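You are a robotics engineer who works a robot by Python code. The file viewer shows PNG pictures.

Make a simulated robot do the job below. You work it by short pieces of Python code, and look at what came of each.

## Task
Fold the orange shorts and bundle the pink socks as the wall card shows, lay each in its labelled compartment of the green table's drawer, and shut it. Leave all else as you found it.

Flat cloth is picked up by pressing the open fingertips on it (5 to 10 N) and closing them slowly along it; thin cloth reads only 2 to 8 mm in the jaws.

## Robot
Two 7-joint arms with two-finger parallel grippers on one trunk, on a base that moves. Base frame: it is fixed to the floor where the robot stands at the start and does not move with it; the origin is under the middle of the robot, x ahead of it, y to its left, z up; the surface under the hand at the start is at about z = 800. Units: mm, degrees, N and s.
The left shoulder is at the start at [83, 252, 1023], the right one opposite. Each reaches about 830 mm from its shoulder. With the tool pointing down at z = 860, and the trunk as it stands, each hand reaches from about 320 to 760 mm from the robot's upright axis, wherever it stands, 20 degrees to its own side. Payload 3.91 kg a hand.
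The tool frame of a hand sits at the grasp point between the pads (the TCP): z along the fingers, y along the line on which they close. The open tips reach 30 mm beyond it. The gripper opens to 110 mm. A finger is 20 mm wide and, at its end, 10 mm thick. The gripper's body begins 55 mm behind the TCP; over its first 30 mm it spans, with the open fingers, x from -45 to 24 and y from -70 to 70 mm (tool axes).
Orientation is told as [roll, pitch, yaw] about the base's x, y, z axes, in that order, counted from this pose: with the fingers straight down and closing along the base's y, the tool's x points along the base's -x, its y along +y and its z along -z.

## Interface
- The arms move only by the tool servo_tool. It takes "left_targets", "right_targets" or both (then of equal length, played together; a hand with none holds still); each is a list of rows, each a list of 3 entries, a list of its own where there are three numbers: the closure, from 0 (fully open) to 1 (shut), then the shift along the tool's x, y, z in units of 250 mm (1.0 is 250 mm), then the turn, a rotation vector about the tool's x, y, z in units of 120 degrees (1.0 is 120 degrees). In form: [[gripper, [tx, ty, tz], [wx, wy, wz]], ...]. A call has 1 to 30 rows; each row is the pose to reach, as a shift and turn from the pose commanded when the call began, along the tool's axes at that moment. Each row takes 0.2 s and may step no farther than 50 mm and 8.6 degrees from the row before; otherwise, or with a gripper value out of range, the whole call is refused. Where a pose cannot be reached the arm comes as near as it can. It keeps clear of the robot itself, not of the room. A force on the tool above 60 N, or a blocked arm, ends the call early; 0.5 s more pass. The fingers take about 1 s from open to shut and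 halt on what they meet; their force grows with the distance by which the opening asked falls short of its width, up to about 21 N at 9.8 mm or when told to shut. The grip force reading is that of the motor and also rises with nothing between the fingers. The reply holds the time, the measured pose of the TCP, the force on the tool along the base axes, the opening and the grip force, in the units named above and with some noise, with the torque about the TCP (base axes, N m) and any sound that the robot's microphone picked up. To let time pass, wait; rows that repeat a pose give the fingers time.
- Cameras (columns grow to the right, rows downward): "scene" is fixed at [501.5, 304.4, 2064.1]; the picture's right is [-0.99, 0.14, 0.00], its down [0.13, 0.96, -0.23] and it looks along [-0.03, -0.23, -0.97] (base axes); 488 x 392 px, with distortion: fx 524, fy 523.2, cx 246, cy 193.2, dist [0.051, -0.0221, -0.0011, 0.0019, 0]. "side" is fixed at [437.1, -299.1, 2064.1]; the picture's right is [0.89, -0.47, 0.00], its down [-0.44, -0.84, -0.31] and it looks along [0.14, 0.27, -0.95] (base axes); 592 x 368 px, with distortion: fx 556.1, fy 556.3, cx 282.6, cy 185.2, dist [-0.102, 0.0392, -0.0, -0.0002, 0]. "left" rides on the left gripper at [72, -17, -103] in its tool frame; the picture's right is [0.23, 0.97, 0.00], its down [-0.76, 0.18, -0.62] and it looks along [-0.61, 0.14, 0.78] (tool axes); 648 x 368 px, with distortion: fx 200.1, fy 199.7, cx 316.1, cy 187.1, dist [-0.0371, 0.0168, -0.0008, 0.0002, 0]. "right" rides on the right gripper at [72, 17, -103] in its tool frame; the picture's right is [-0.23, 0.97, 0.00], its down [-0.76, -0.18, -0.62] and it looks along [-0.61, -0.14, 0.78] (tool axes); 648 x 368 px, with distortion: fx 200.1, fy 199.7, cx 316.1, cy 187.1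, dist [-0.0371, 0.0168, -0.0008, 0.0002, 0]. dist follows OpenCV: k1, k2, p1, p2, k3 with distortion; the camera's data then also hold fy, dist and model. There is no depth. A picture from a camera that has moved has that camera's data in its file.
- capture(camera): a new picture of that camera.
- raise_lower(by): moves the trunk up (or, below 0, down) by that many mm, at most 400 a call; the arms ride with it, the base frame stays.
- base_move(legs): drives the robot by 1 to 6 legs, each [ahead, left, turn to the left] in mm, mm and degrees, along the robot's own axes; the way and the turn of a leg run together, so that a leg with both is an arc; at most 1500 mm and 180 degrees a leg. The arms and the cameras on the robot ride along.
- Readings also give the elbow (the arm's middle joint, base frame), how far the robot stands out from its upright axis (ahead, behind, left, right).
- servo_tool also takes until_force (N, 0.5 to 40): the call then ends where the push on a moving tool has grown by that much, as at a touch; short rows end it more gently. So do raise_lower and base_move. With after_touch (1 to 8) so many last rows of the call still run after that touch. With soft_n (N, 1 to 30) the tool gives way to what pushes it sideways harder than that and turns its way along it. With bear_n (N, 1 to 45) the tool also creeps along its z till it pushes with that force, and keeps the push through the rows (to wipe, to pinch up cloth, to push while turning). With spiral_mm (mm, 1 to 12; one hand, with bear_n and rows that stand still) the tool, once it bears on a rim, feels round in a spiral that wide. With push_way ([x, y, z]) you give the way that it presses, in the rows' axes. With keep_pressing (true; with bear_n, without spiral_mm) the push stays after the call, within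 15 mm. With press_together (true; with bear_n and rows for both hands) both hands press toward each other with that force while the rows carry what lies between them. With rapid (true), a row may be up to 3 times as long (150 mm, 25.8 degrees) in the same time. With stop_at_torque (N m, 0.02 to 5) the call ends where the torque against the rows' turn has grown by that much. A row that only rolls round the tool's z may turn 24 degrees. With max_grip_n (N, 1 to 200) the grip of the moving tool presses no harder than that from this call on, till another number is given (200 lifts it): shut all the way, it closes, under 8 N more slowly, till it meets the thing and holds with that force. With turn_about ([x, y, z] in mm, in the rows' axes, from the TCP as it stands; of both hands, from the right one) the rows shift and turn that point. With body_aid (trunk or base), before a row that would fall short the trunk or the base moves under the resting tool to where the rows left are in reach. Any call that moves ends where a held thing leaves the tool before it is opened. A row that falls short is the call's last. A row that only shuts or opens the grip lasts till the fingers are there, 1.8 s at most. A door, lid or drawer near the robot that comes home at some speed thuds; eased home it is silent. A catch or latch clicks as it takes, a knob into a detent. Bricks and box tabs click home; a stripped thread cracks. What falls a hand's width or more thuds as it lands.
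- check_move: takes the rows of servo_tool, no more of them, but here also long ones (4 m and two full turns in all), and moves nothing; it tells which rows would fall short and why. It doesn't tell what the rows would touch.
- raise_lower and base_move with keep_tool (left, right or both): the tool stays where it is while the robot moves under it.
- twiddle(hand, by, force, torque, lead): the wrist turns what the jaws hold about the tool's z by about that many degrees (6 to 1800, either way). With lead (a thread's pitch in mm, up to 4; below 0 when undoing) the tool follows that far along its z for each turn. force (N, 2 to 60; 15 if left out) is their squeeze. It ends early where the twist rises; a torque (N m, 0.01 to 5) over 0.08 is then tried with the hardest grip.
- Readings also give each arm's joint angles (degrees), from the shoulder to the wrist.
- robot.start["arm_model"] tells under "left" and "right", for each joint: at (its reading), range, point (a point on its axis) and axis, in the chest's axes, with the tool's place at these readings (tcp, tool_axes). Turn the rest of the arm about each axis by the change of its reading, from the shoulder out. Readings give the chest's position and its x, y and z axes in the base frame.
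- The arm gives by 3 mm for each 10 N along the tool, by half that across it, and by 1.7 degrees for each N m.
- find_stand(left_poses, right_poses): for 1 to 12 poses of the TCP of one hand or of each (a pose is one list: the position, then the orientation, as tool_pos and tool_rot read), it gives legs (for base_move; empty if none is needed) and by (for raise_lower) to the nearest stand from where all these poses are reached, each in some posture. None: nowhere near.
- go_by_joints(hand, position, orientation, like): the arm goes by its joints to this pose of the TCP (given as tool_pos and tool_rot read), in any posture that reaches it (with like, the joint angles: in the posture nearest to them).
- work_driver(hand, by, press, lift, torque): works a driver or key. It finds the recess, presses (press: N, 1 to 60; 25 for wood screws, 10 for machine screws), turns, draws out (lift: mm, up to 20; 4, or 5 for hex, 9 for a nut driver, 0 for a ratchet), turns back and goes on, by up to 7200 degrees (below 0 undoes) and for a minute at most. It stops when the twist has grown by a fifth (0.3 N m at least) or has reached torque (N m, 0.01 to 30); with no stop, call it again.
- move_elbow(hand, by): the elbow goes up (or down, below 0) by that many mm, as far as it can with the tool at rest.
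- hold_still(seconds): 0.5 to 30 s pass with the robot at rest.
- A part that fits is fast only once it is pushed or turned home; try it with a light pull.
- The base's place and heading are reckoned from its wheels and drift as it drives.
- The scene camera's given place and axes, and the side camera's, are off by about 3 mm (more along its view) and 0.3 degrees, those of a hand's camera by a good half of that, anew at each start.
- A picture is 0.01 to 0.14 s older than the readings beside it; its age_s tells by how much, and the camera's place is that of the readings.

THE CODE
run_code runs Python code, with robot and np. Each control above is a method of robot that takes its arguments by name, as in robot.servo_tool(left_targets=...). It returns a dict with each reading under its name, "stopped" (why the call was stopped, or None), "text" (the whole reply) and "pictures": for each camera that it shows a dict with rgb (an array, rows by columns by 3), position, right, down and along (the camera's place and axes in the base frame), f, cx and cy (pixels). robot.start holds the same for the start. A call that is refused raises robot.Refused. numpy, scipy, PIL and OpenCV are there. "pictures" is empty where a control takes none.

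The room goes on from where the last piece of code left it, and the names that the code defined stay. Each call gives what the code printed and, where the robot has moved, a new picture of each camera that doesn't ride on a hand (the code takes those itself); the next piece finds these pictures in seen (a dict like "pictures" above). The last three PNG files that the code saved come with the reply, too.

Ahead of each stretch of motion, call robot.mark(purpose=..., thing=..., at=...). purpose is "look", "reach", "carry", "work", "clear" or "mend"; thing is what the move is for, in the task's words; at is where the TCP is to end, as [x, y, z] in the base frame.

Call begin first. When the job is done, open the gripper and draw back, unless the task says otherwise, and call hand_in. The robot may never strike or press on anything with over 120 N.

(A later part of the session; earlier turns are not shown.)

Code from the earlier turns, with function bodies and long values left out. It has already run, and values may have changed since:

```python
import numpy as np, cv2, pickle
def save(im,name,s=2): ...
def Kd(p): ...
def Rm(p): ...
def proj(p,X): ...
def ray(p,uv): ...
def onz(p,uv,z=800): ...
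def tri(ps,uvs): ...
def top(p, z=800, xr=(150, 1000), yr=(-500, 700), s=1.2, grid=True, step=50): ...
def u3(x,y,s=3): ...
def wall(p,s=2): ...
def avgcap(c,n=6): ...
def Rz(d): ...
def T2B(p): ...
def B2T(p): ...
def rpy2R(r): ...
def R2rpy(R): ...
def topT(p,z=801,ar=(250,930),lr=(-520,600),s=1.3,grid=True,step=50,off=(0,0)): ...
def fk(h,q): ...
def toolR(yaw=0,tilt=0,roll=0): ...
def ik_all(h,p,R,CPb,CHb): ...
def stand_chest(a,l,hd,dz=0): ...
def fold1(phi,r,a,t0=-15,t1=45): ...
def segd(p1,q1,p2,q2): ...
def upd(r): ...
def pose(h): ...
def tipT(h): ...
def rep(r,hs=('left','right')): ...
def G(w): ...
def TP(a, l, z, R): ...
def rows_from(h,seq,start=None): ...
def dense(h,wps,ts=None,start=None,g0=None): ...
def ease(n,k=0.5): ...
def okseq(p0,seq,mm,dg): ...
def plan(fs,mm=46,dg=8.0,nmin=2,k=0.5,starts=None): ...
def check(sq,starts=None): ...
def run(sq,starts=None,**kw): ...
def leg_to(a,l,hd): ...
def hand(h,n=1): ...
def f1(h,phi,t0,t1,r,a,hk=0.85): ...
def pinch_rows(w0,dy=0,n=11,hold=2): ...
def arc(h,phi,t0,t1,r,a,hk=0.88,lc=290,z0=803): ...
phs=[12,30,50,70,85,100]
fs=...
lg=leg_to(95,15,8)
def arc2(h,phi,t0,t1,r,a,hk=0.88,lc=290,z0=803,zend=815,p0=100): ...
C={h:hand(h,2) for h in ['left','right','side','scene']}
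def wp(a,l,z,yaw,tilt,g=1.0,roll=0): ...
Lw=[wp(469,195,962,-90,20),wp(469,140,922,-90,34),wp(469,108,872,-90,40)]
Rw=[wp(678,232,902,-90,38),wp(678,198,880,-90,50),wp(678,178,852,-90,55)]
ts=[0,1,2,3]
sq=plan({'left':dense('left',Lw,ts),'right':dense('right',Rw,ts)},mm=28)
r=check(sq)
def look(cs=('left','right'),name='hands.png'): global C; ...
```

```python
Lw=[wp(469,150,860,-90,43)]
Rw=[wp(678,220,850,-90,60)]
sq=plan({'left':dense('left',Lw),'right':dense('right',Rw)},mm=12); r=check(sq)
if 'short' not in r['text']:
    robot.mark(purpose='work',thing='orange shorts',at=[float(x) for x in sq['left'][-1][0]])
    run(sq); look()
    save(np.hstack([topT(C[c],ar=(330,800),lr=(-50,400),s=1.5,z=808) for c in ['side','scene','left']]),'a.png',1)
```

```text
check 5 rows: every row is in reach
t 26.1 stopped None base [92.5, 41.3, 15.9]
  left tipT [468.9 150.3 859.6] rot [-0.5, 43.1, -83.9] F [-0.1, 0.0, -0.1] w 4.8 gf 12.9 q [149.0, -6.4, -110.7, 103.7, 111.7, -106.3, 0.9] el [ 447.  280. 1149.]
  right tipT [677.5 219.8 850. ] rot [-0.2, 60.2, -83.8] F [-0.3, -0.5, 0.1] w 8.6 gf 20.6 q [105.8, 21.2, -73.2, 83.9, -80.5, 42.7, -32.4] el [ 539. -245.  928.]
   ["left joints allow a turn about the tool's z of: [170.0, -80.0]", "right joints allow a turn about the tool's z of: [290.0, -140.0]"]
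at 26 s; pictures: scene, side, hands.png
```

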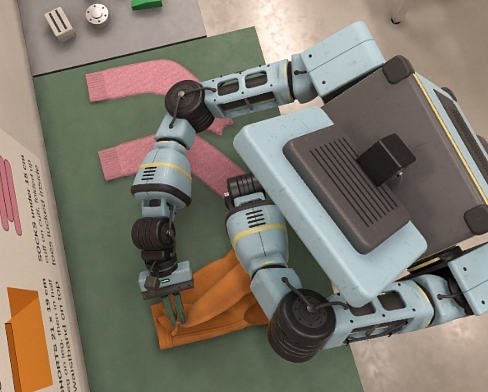

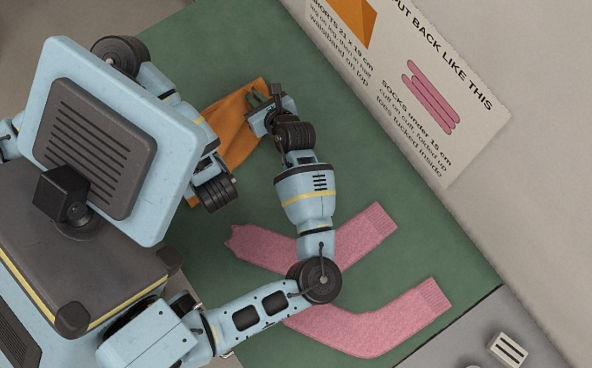

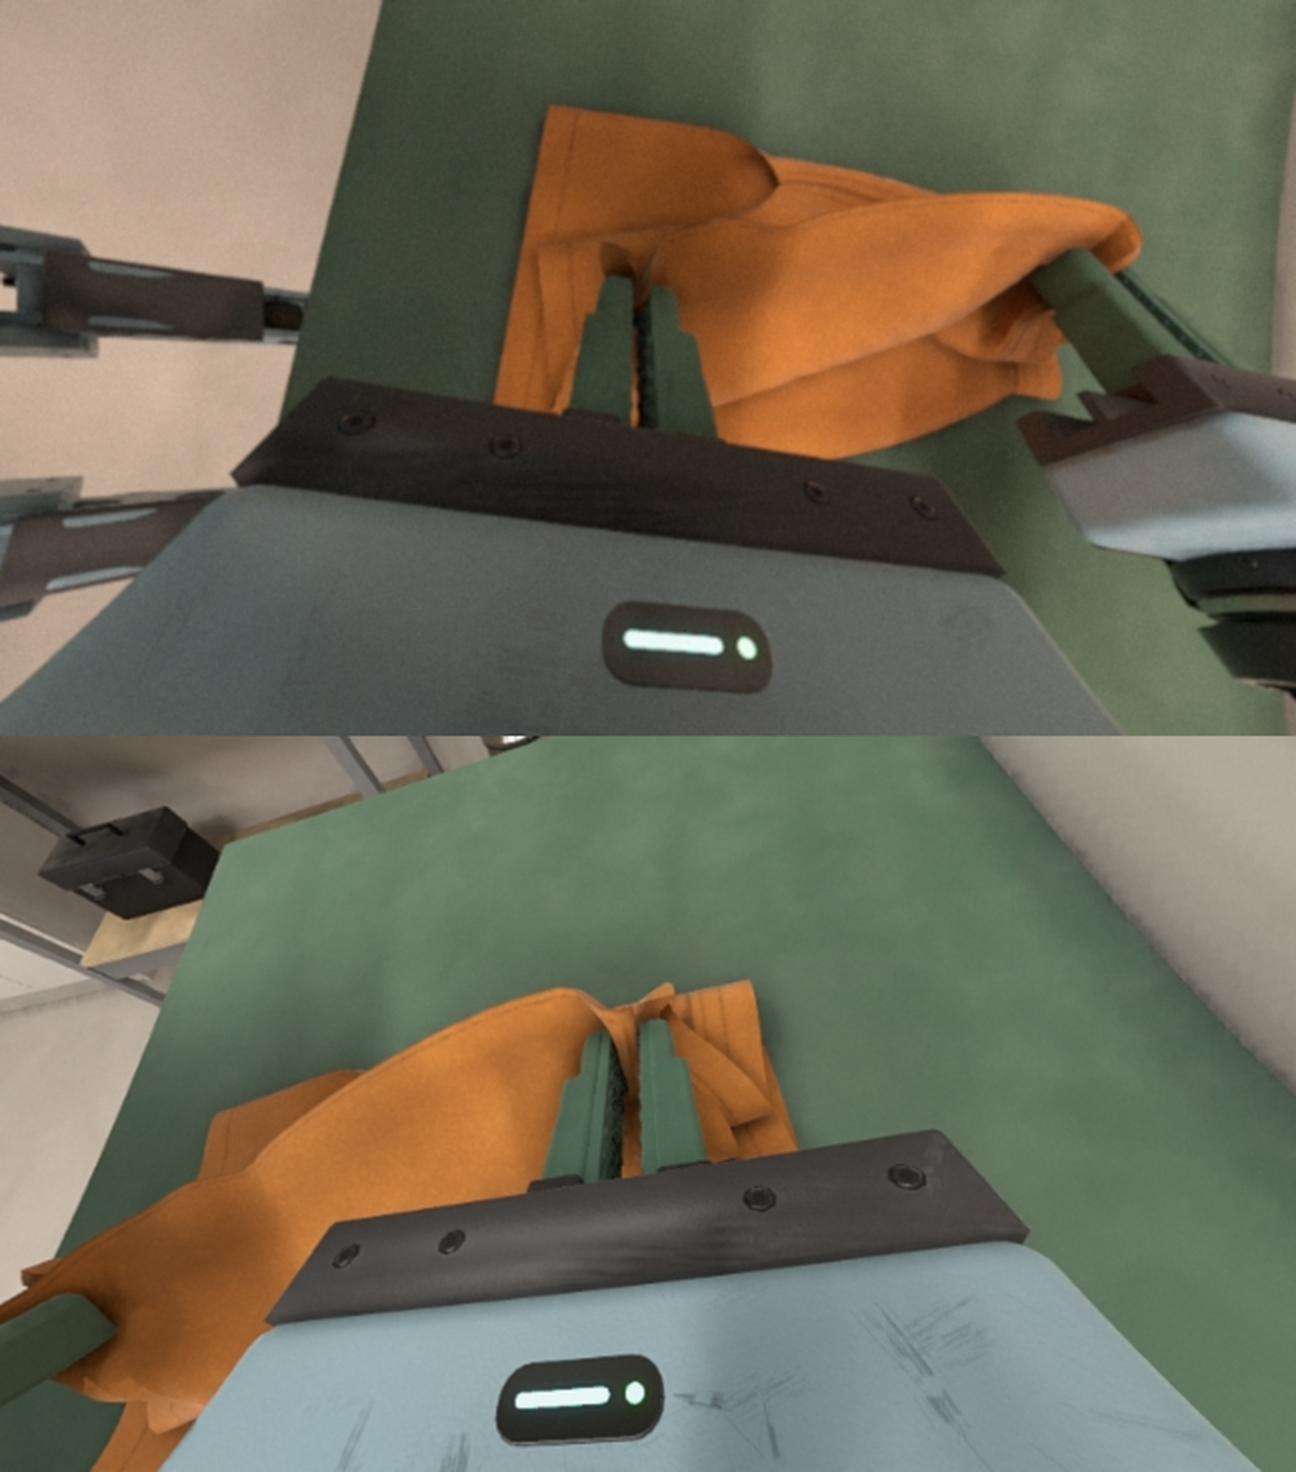

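```python
Lw=[wp(469,205,925,-90,38),wp(469,280,968,-90,28)]
Rw=[wp(678,255,885,-90,58),wp(678,297,902,-90,55)]
ts=[0,1,2]
sq=plan({'left':dense('left',Lw,ts),'right':dense('right',Rw,ts)},mm=26); r=check(sq)
if 'short' not in r['text']:
    robot.mark(purpose='mend',thing='orange shorts',at=[float(x) for x in sq['left'][-1][0]])
    run(sq); look()
    save(np.hstack([topT(C[c],ar=(330,800),lr=(0,400),s=1.6,z=808) for c in ['side','scene','left']]),'a.png',1)
```

```text
check 9 rows: every row is in reach
t 28.3 stopped None base [92.5, 41.3, 15.9]
  left tipT [468.7 280.  968.7] rot [0.4, 28.0, -83.6] F [0.0, -0.4, -0.5] w 4.8 gf 13.2 q [160.0, 28.5, -101.7, 119.2, 112.8, -108.0, -15.1] el [ 366.  466. 1196.]
  right tipT [678.2 297.  901.7] rot [-0.2, 55.0, -83.5] F [0.0, 0.2, -0.2] w 8.6 gf 21.0 q [115.7, 6.8, -74.6, 70.0, -81.5, 49.1, -26.3] el [ 550. -159.  980.]
   ["left joints allow a turn about the tool's z of: [160.0, -190.0]", "right joints allow a turn about the tool's z of: [270.0, -140.0]"]
at 29 s; pictures: scene, side, hands.png, a.png
```

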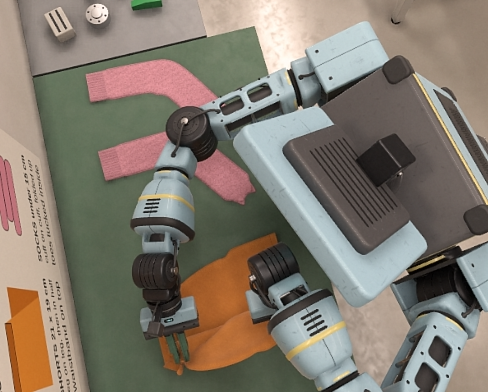

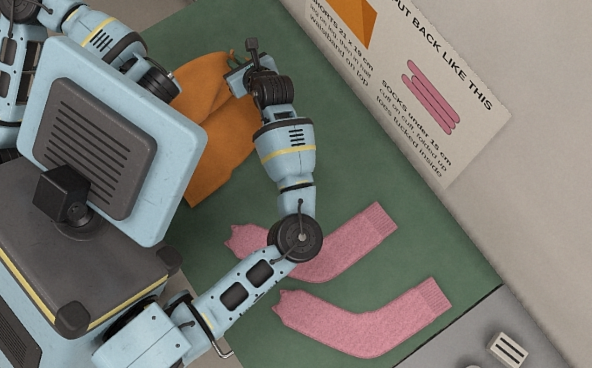

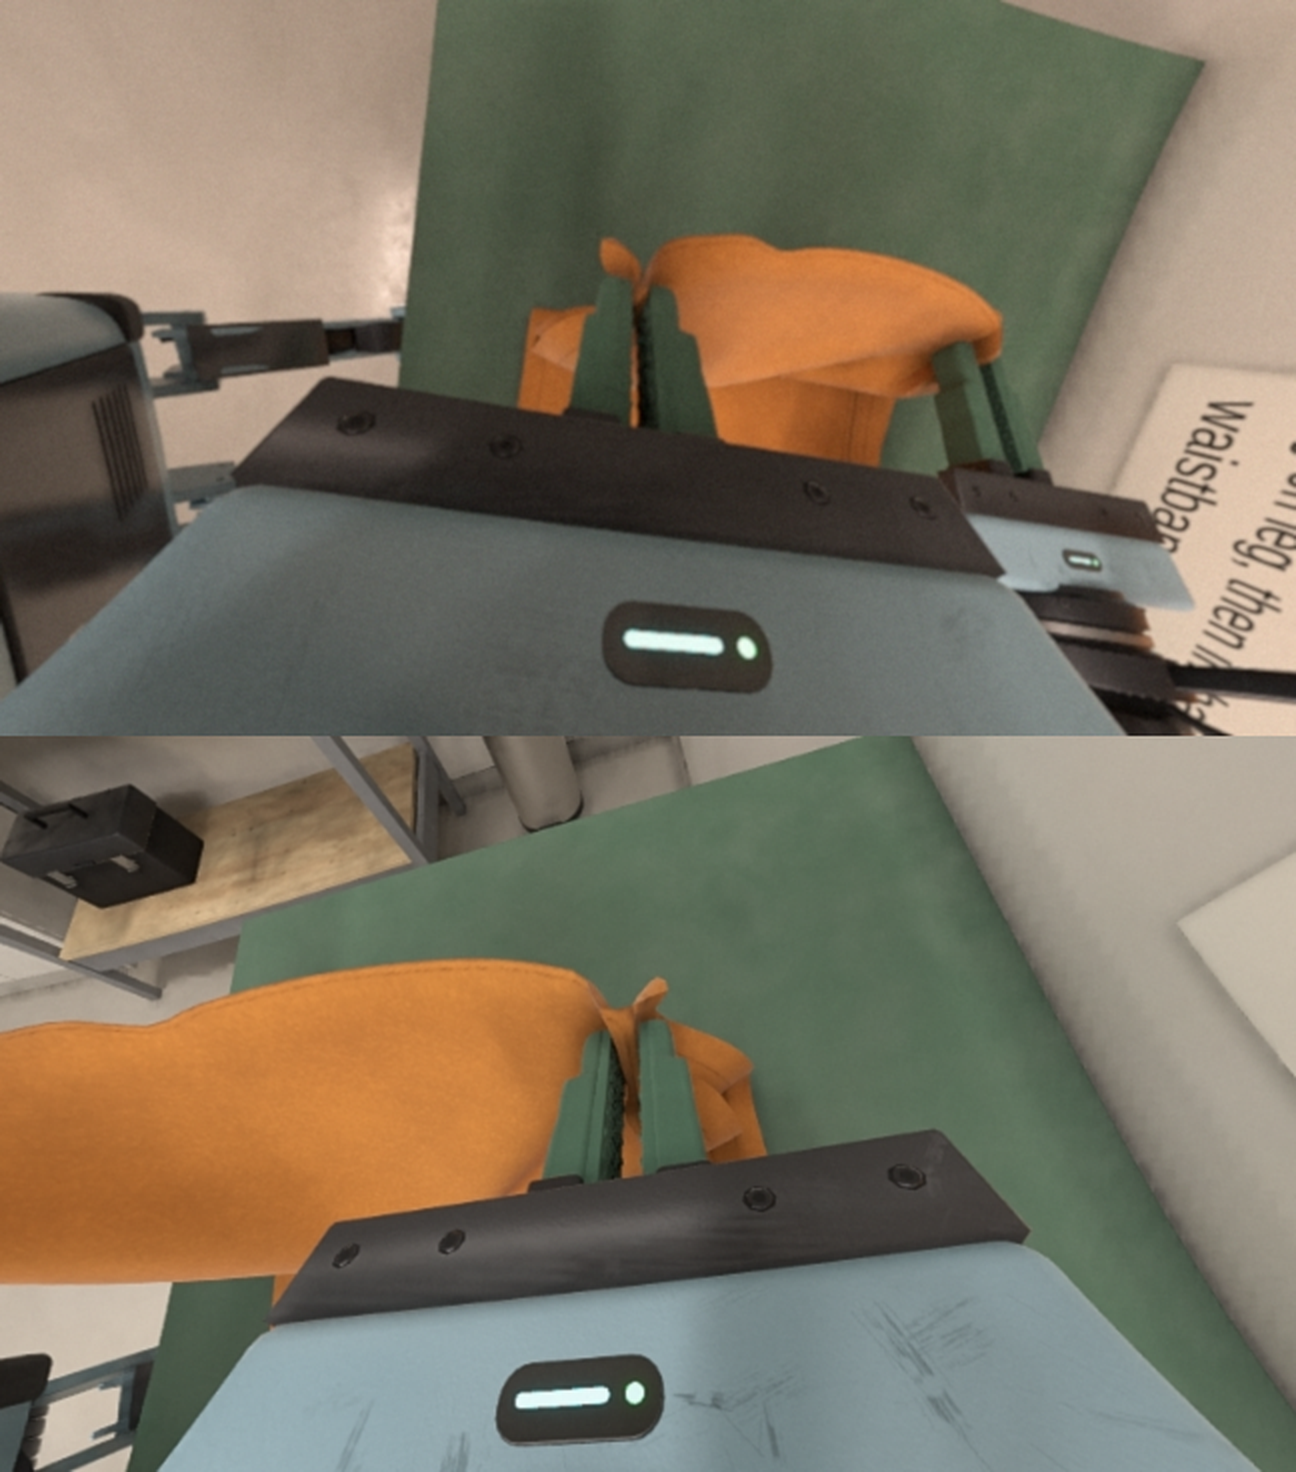

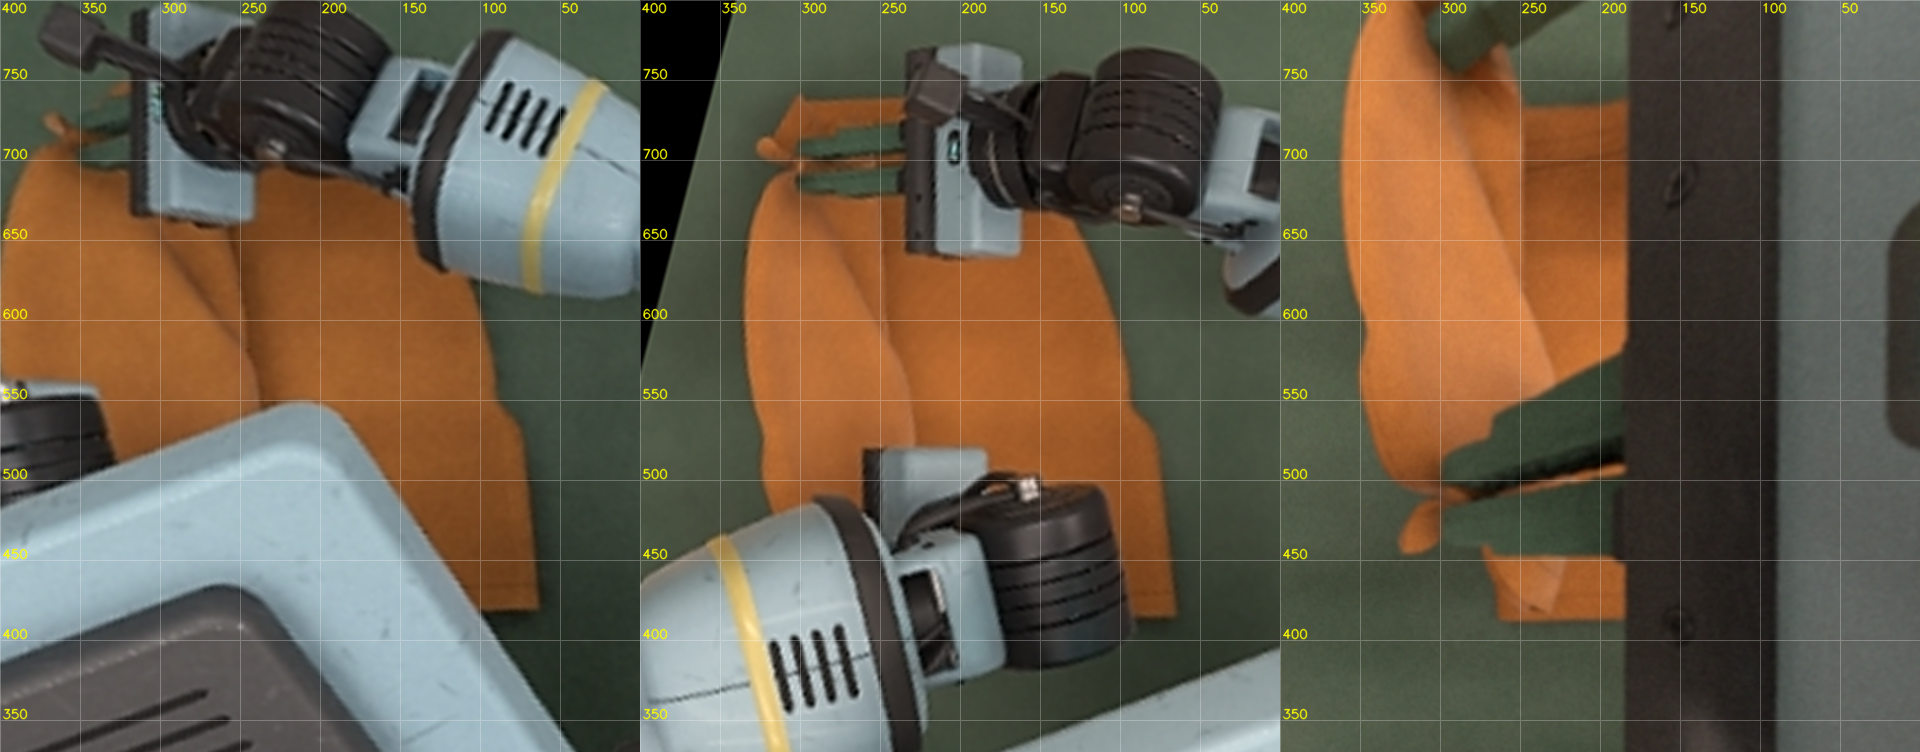

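```python
Lw=[wp(469,358,972,-90,28)]
Rw=[wp(678,355,897,-90,55)]
sq=plan({'left':dense('left',Lw),'right':dense('right',Rw)},mm=18); r=check(sq)
if 'short' not in r['text']:
    robot.mark(purpose='mend',thing='orange shorts',at=[float(x) for x in sq['left'][-1][0]])
    run(sq); look()
    save(np.hstack([topT(C[c],ar=(330,800),lr=(20,420),s=1.6,z=805) for c in ['side','scene','left']]),'a.png',1)
```

```text
check 6 rows: every row is in reach
t 30.2 stopped None base [92.5, 41.3, 15.9]
  left tipT [469.6 358.1 971.3] rot [-0.2, 28.1, -83.8] F [-0.2, 0.0, -0.5] w 4.8 gf 13.2 q [160.8, 41.5, -104.2, 122.0, 106.9, -111.1, -25.3] el [ 323.  526. 1176.]
  right tipT [677.9 355.  897.1] rot [-0.4, 55.0, -84.1] F [-0.2, 0.0, 0.1] w 8.6 gf 21.2 q [116.4, -4.3, -74.5, 56.3, -81.3, 48.5, -29.7] el [536. -96. 985.]
   ["left joints allow a turn about the tool's z of: [140.0, -200.0]", "right joints allow a turn about the tool's z of: [210.0, -140.0]"]
at 32 s; pictures: scene, side, hands.png, a.png
```

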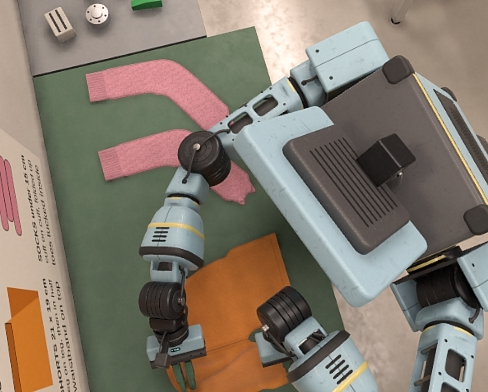

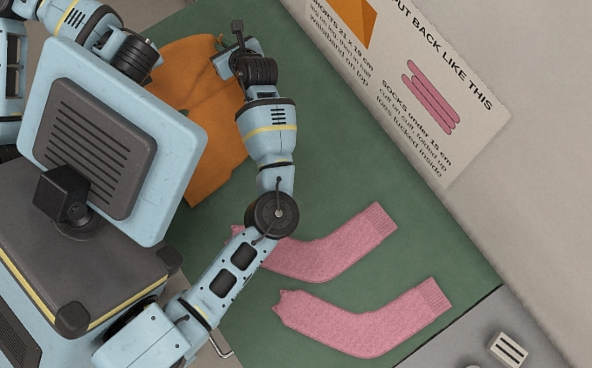

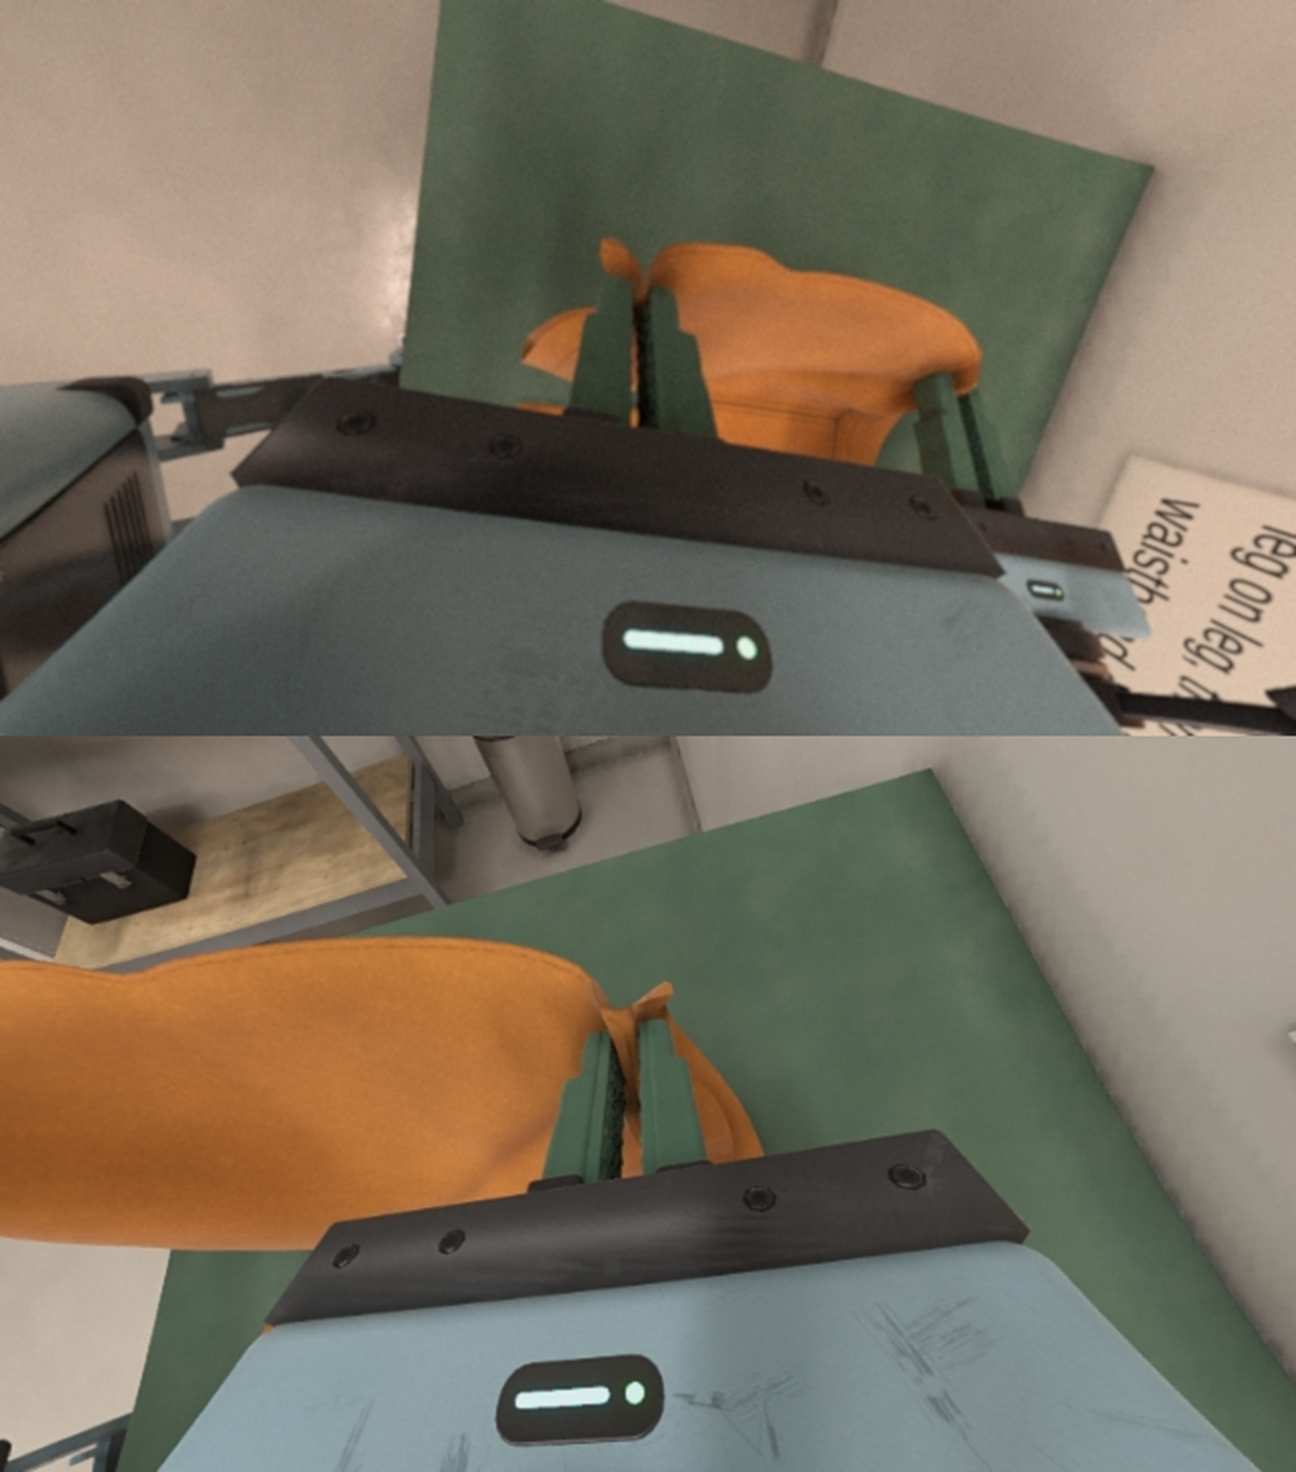

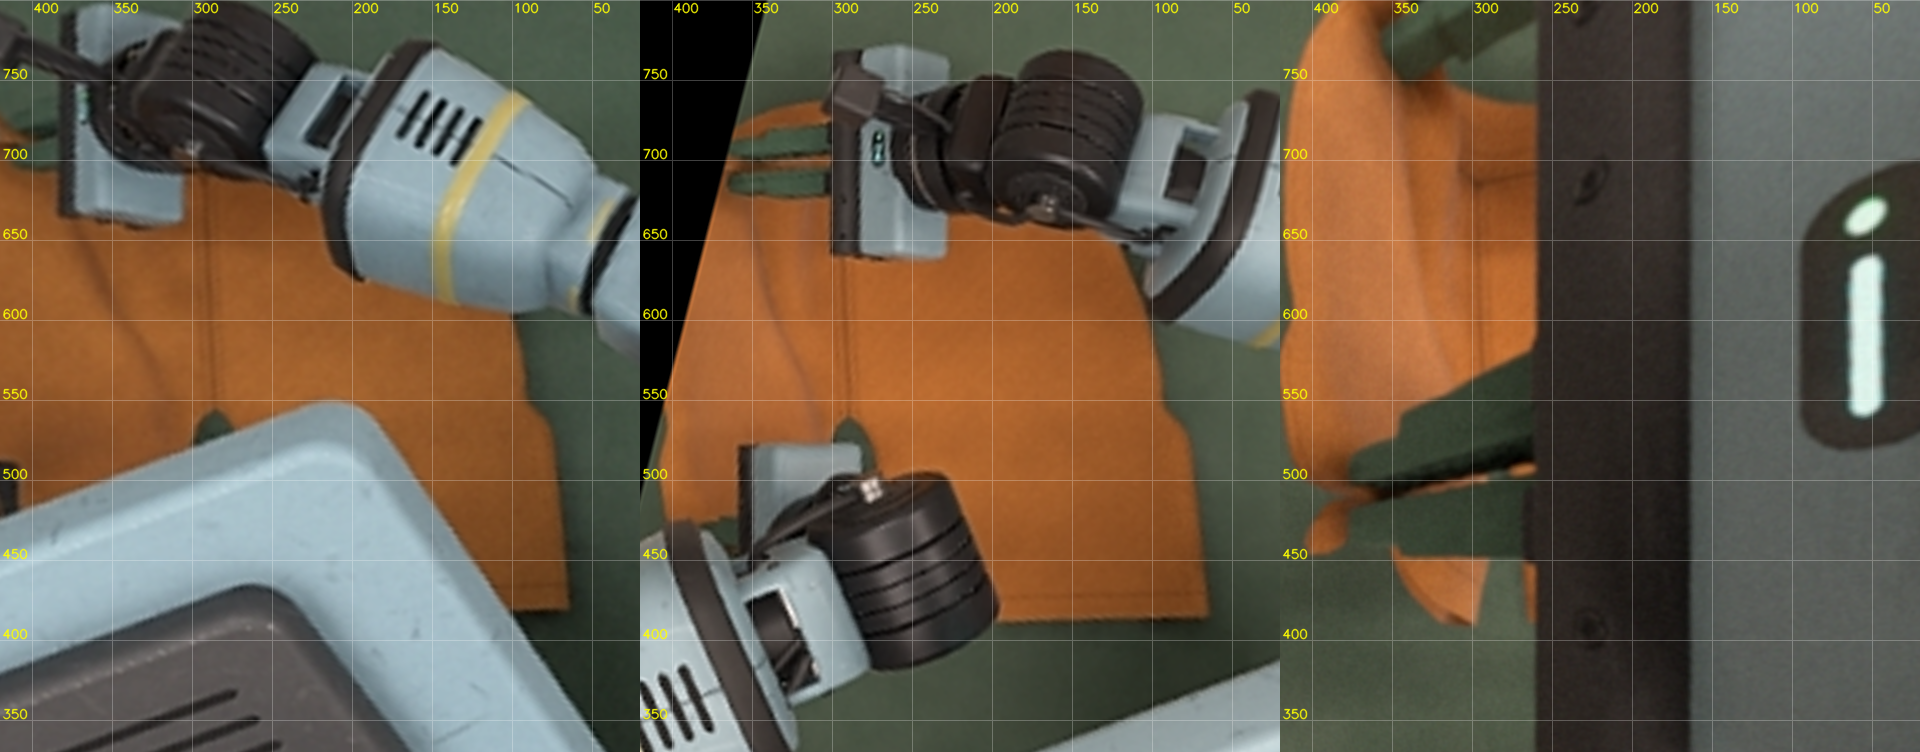

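```python
Lw=[wp(469,325,958,-90,29),wp(469,283,940,-90,32),wp(469,238,915,-90,37),wp(469,195,888,-90,42)]
Rw=[wp(678,338,881,-90,57),wp(678,312,871,-90,59),wp(678,283,864,-90,61),wp(678,252,857,-90,63)]
ts=[0,1,2,3,4]
sq=plan({'left':dense('left',Lw,ts),'right':dense('right',Rw,ts)},mm=22); r=check(sq)
if 'short' not in r['text']:
    robot.mark(purpose='work',thing='orange shorts',at=[float(x) for x in sq['left'][-1][0]])
    run(sq); look()
    save(np.hstack([topT(C[c],ar=(330,800),lr=(20,420),s=1.6,z=808) for c in ['side','scene','left']]),'a.png',1)
```

```text
check 13 rows: every row is in reach
t 34.8 stopped None base [92.5, 41.3, 15.9]
  left tipT [469.2 194.6 887.8] rot [0.4, 41.8, -83.2] F [0.2, 0.1, -0.2] w 4.8 gf 13.3 q [151.3, 3.1, -108.4, 110.9, 110.6, -108.1, -0.3] el [ 438.  333. 1165.]
  right tipT [678.3 252.6 856.9] rot [0.9, 62.6, -82.9] F [-0.2, 0.1, -0.2] w 8.6 gf 21.1 q [105.2, 16.3, -72.0, 80.0, -81.5, 41.1, -33.2] el [ 540. -218.  924.]
   ["left joints allow a turn about the tool's z of: [170.0, -120.0]", "right joints allow a turn about the tool's z of: [300.0, -140.0]"]
at 35 s; pictures: scene, side, hands.png, a.png
```

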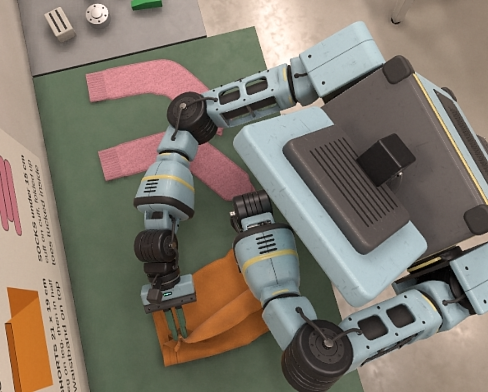

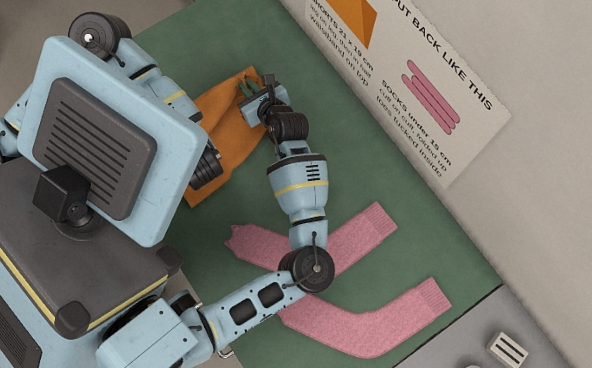

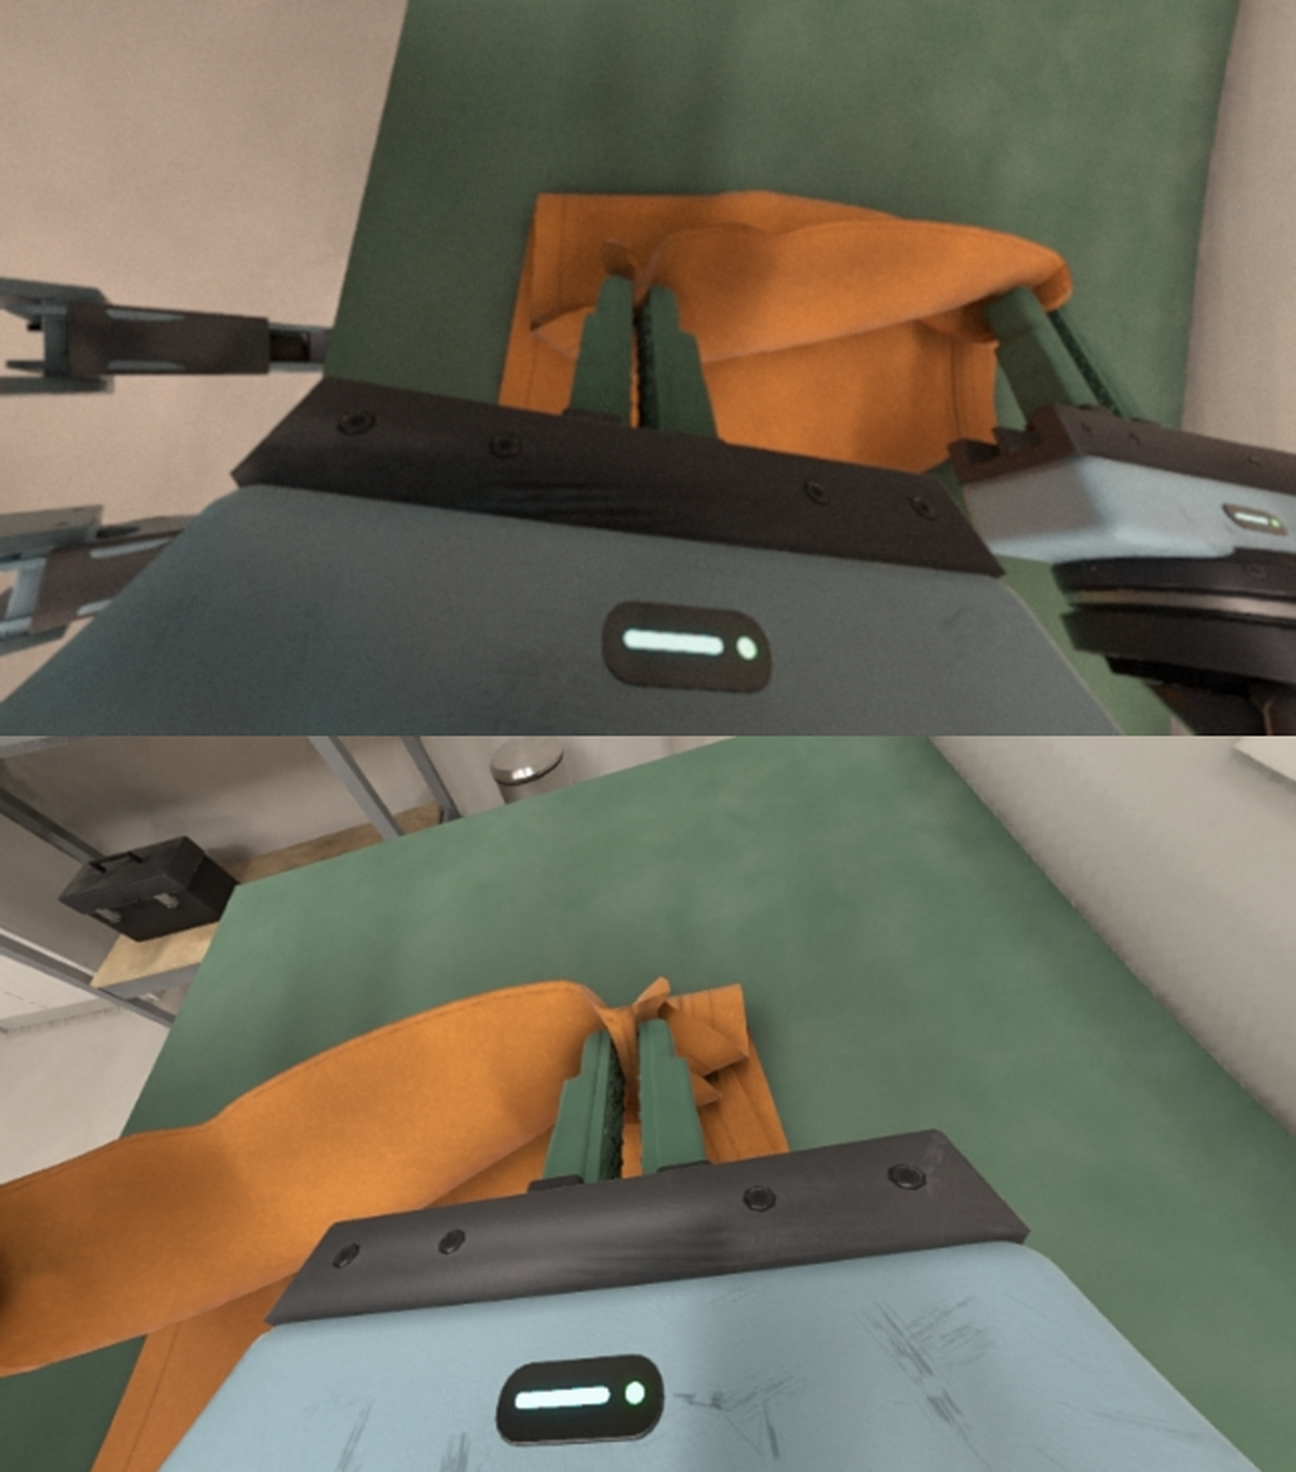

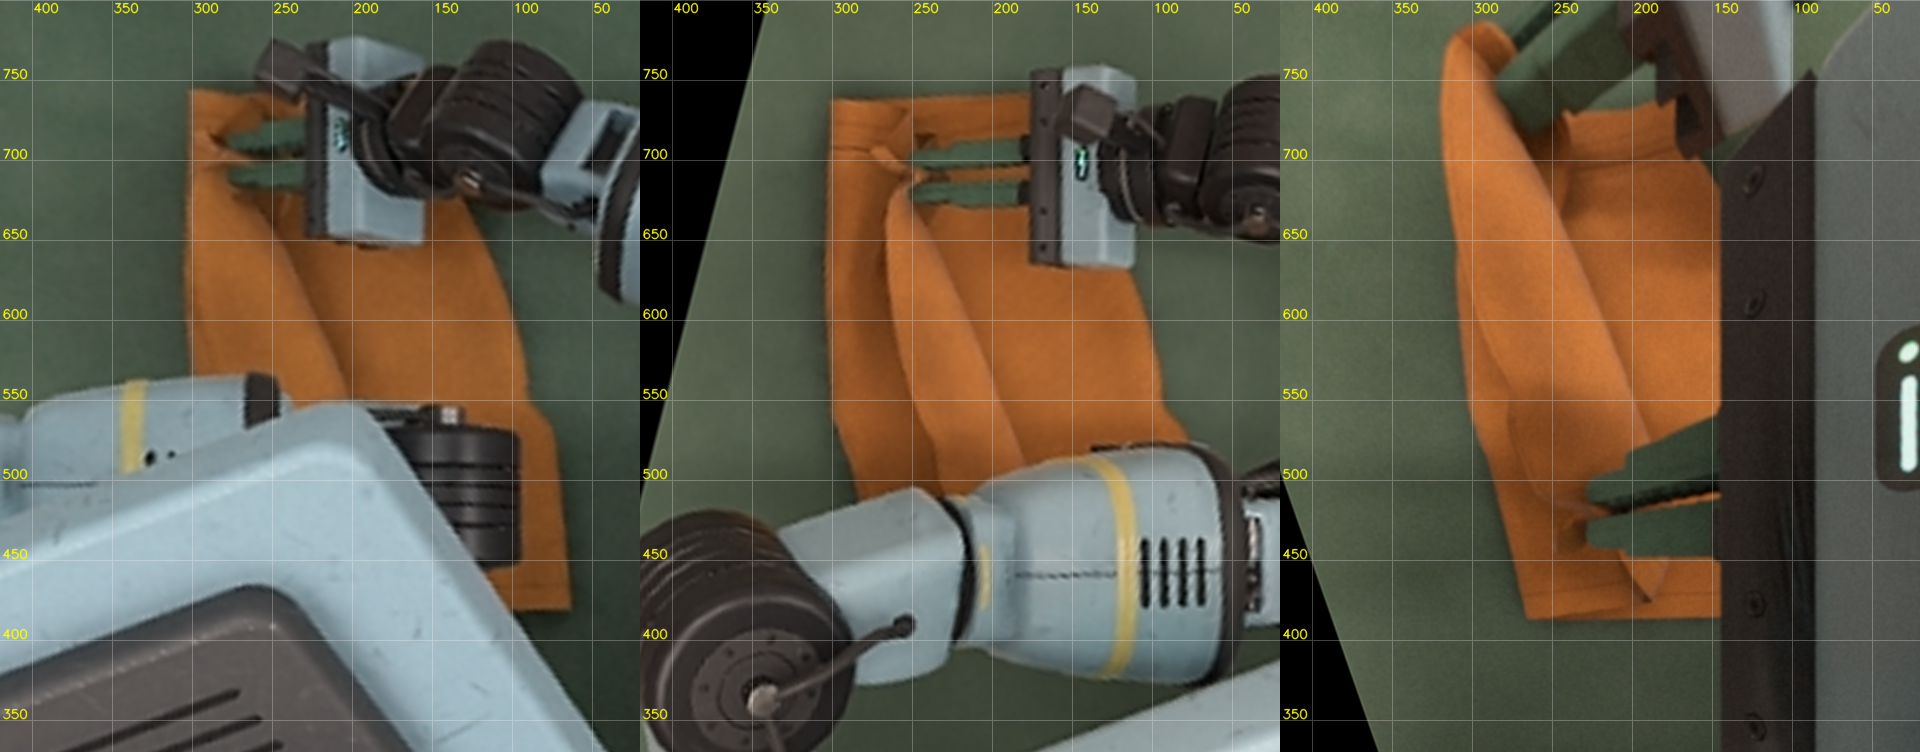

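```python
Lw=[wp(469,157,868,-90,44)]
Rw=[wp(678,222,852,-90,65)]
sq=plan({'left':dense('left',Lw),'right':dense('right',Rw)},mm=12); r=check(sq)
if 'short' not in r['text']:
    robot.mark(purpose='work',thing='orange shorts',at=[float(x) for x in sq['left'][-1][0]])
    run(sq); look()
    save(np.hstack([topT(C[c],ar=(330,800),lr=(20,420),s=1.6,z=808) for c in ['side','scene','left']]),'a.png',1)
```

```text
check 5 rows: every row is in reach
t 36.5 stopped None base [92.5, 41.3, 15.9]
  left tipT [469.2 156.8 868.6] rot [-0.1, 43.8, -83.4] F [0.3, 0.4, -0.3] w 4.8 gf 13.5 q [151.8, -6.2, -111.8, 104.4, 113.4, -105.4, -0.1] el [ 441.  280. 1164.]
  right tipT [677.9 221.4 852.1] rot [-0.8, 65.2, -84.4] F [-0.2, -0.2, 0.2] w 8.6 gf 21.1 q [101.8, 21.4, -69.6, 84.2, -78.8, 40.5, -36.7] el [ 532. -248.  909.]
   ["left joints allow a turn about the tool's z of: [170.0, -70.0]", "right joints allow a turn about the tool's z of: [300.0, -130.0]"]
at 37 s; pictures: scene, side, hands.png, a.png
```

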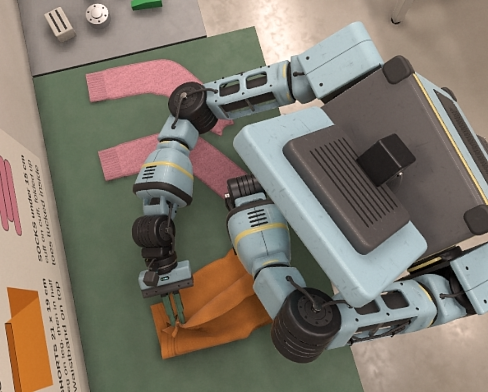

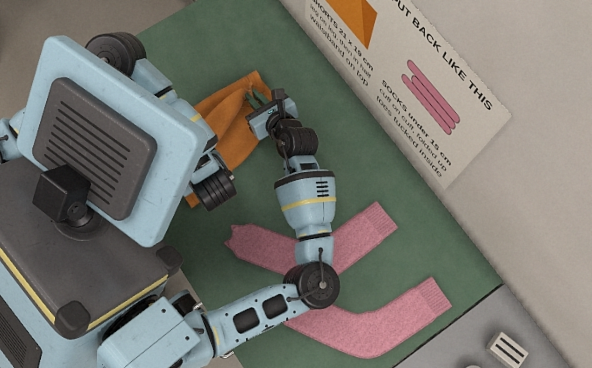

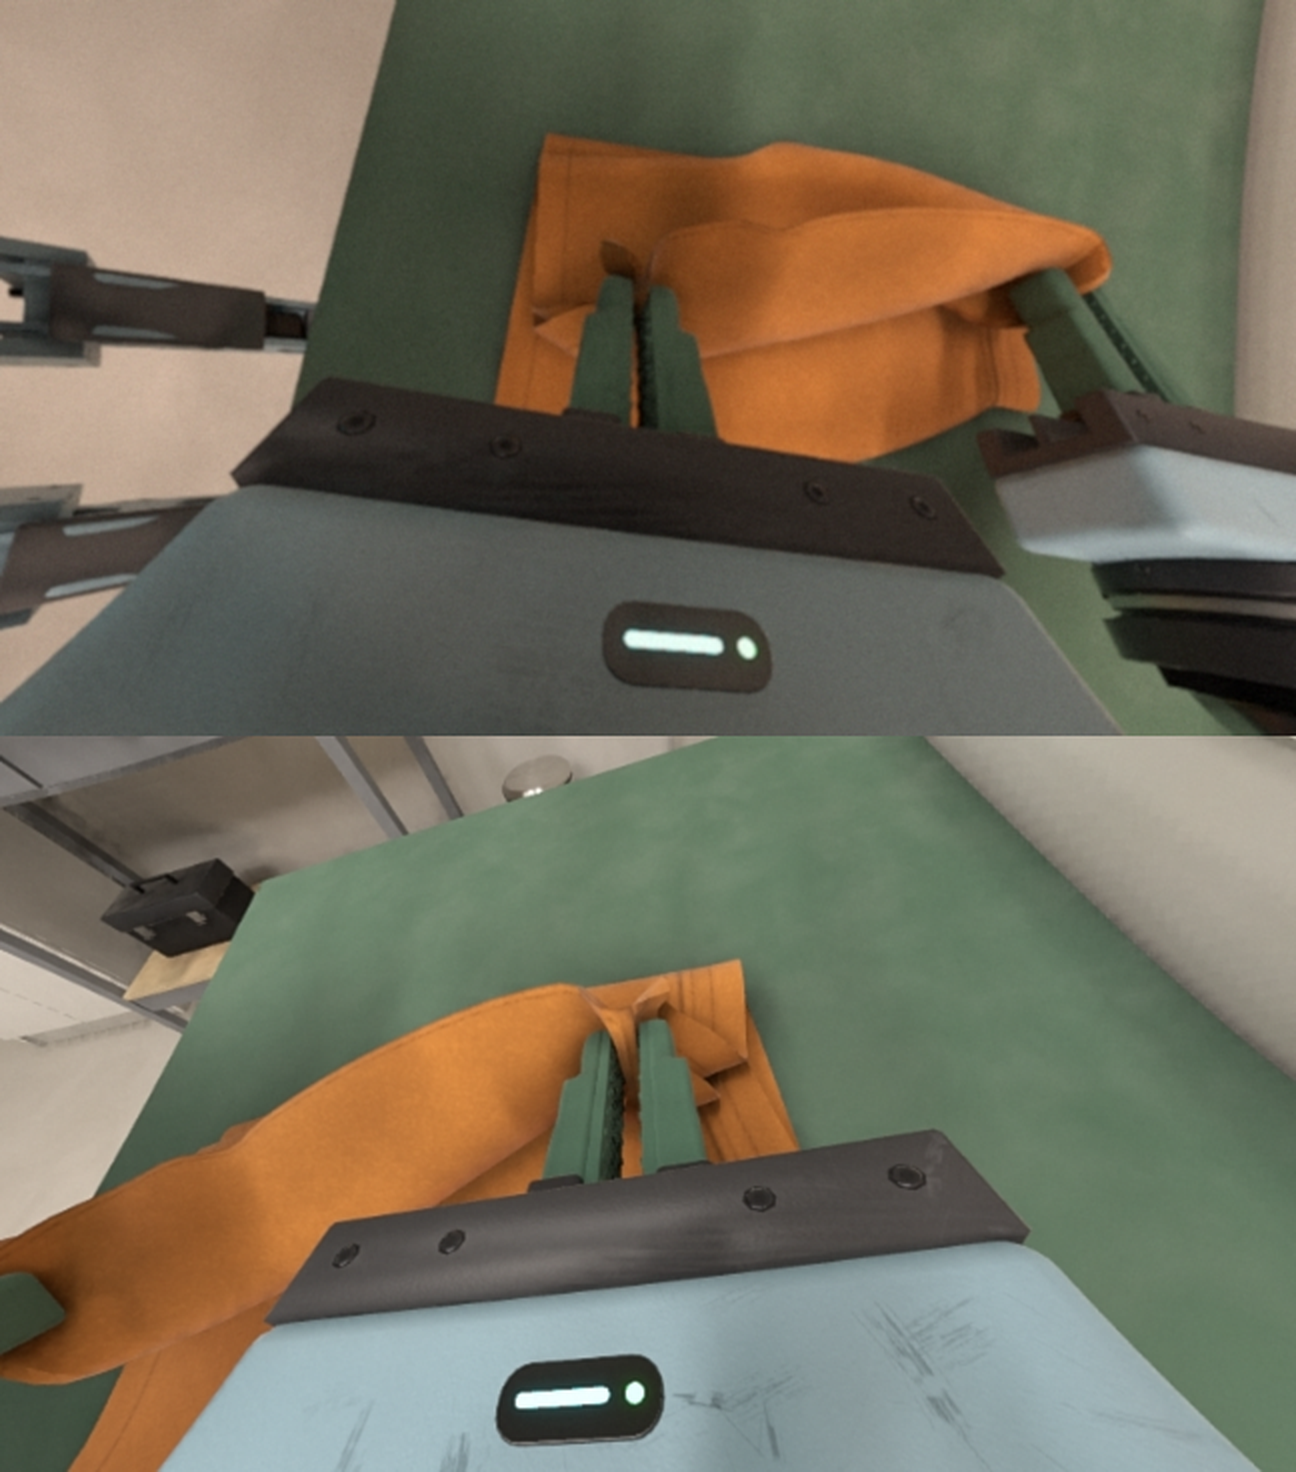

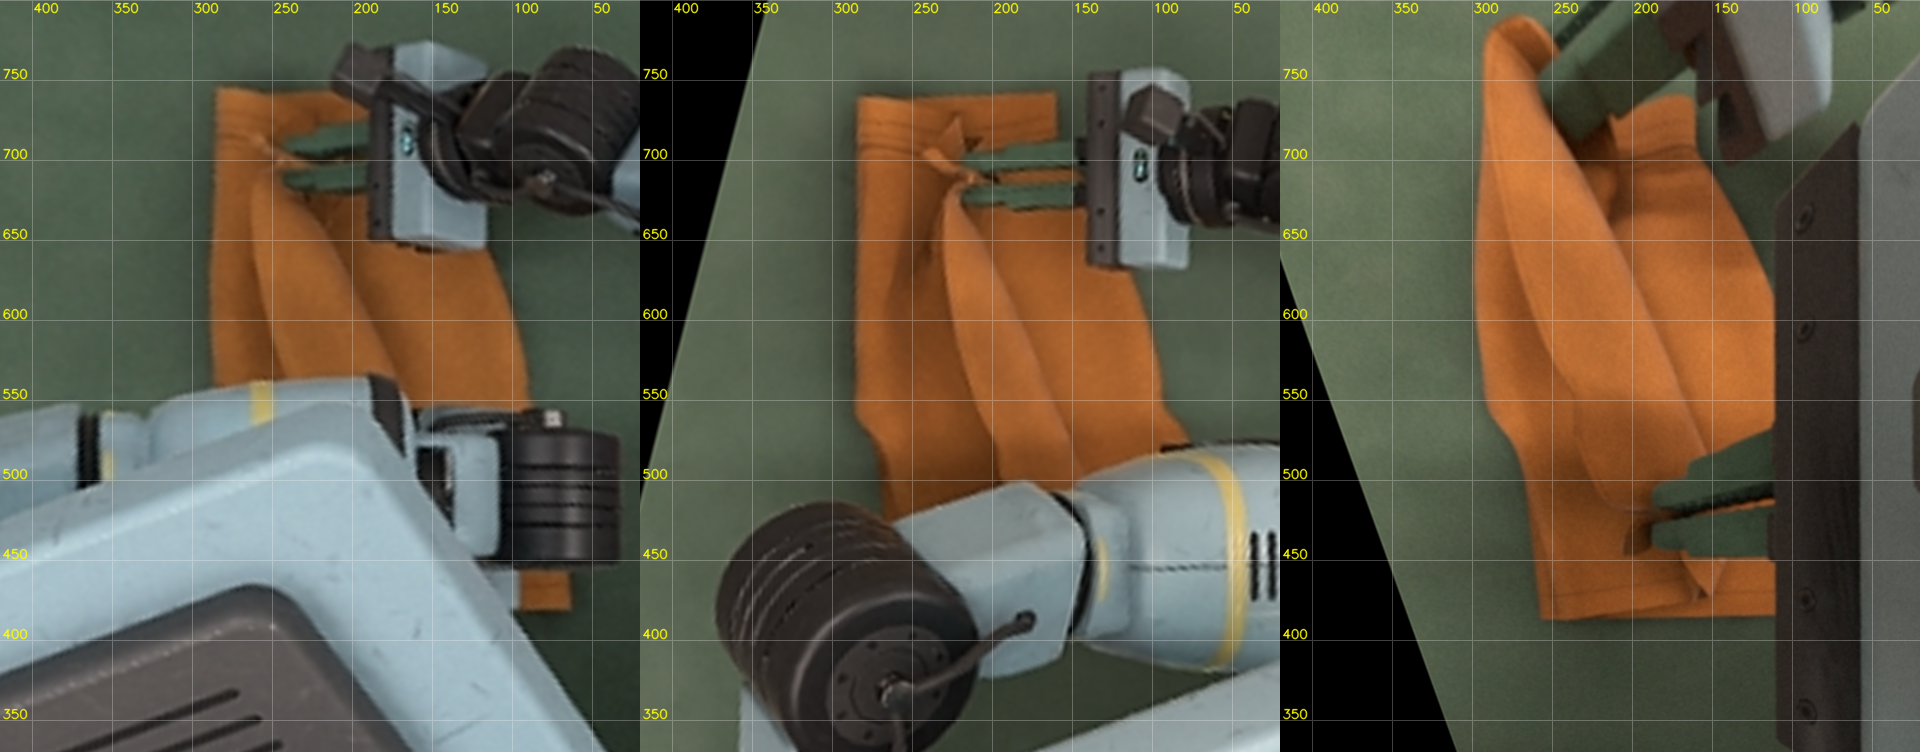

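```python
Lw=[wp(469,126,838,-90,46)]
Rw=[wp(678,209,838,-90,65)]
sq=plan({'left':dense('left',Lw),'right':dense('right',Rw)},mm=12); r=check(sq)
if 'short' not in r['text']:
    robot.mark(purpose='work',thing='orange shorts',at=[float(x) for x in sq['left'][-1][0]])
    run(sq); look()
    save(np.hstack([topT(C[c],ar=(330,800),lr=(20,420),s=1.6,z=808) for c in ['side','scene','left']]),'a.png',1)
```

```text
check 5 rows: left hand would fall short: row 5 (row 5: the arm would meet the robot's body; short by 3.0 mm and 0.0 degrees; the last pose is in reach with the trunk moved by 50.0 mm; with body_aid the robot looks for a place from which the rows are in reach)
at 37 s; pictures: scene, side
```

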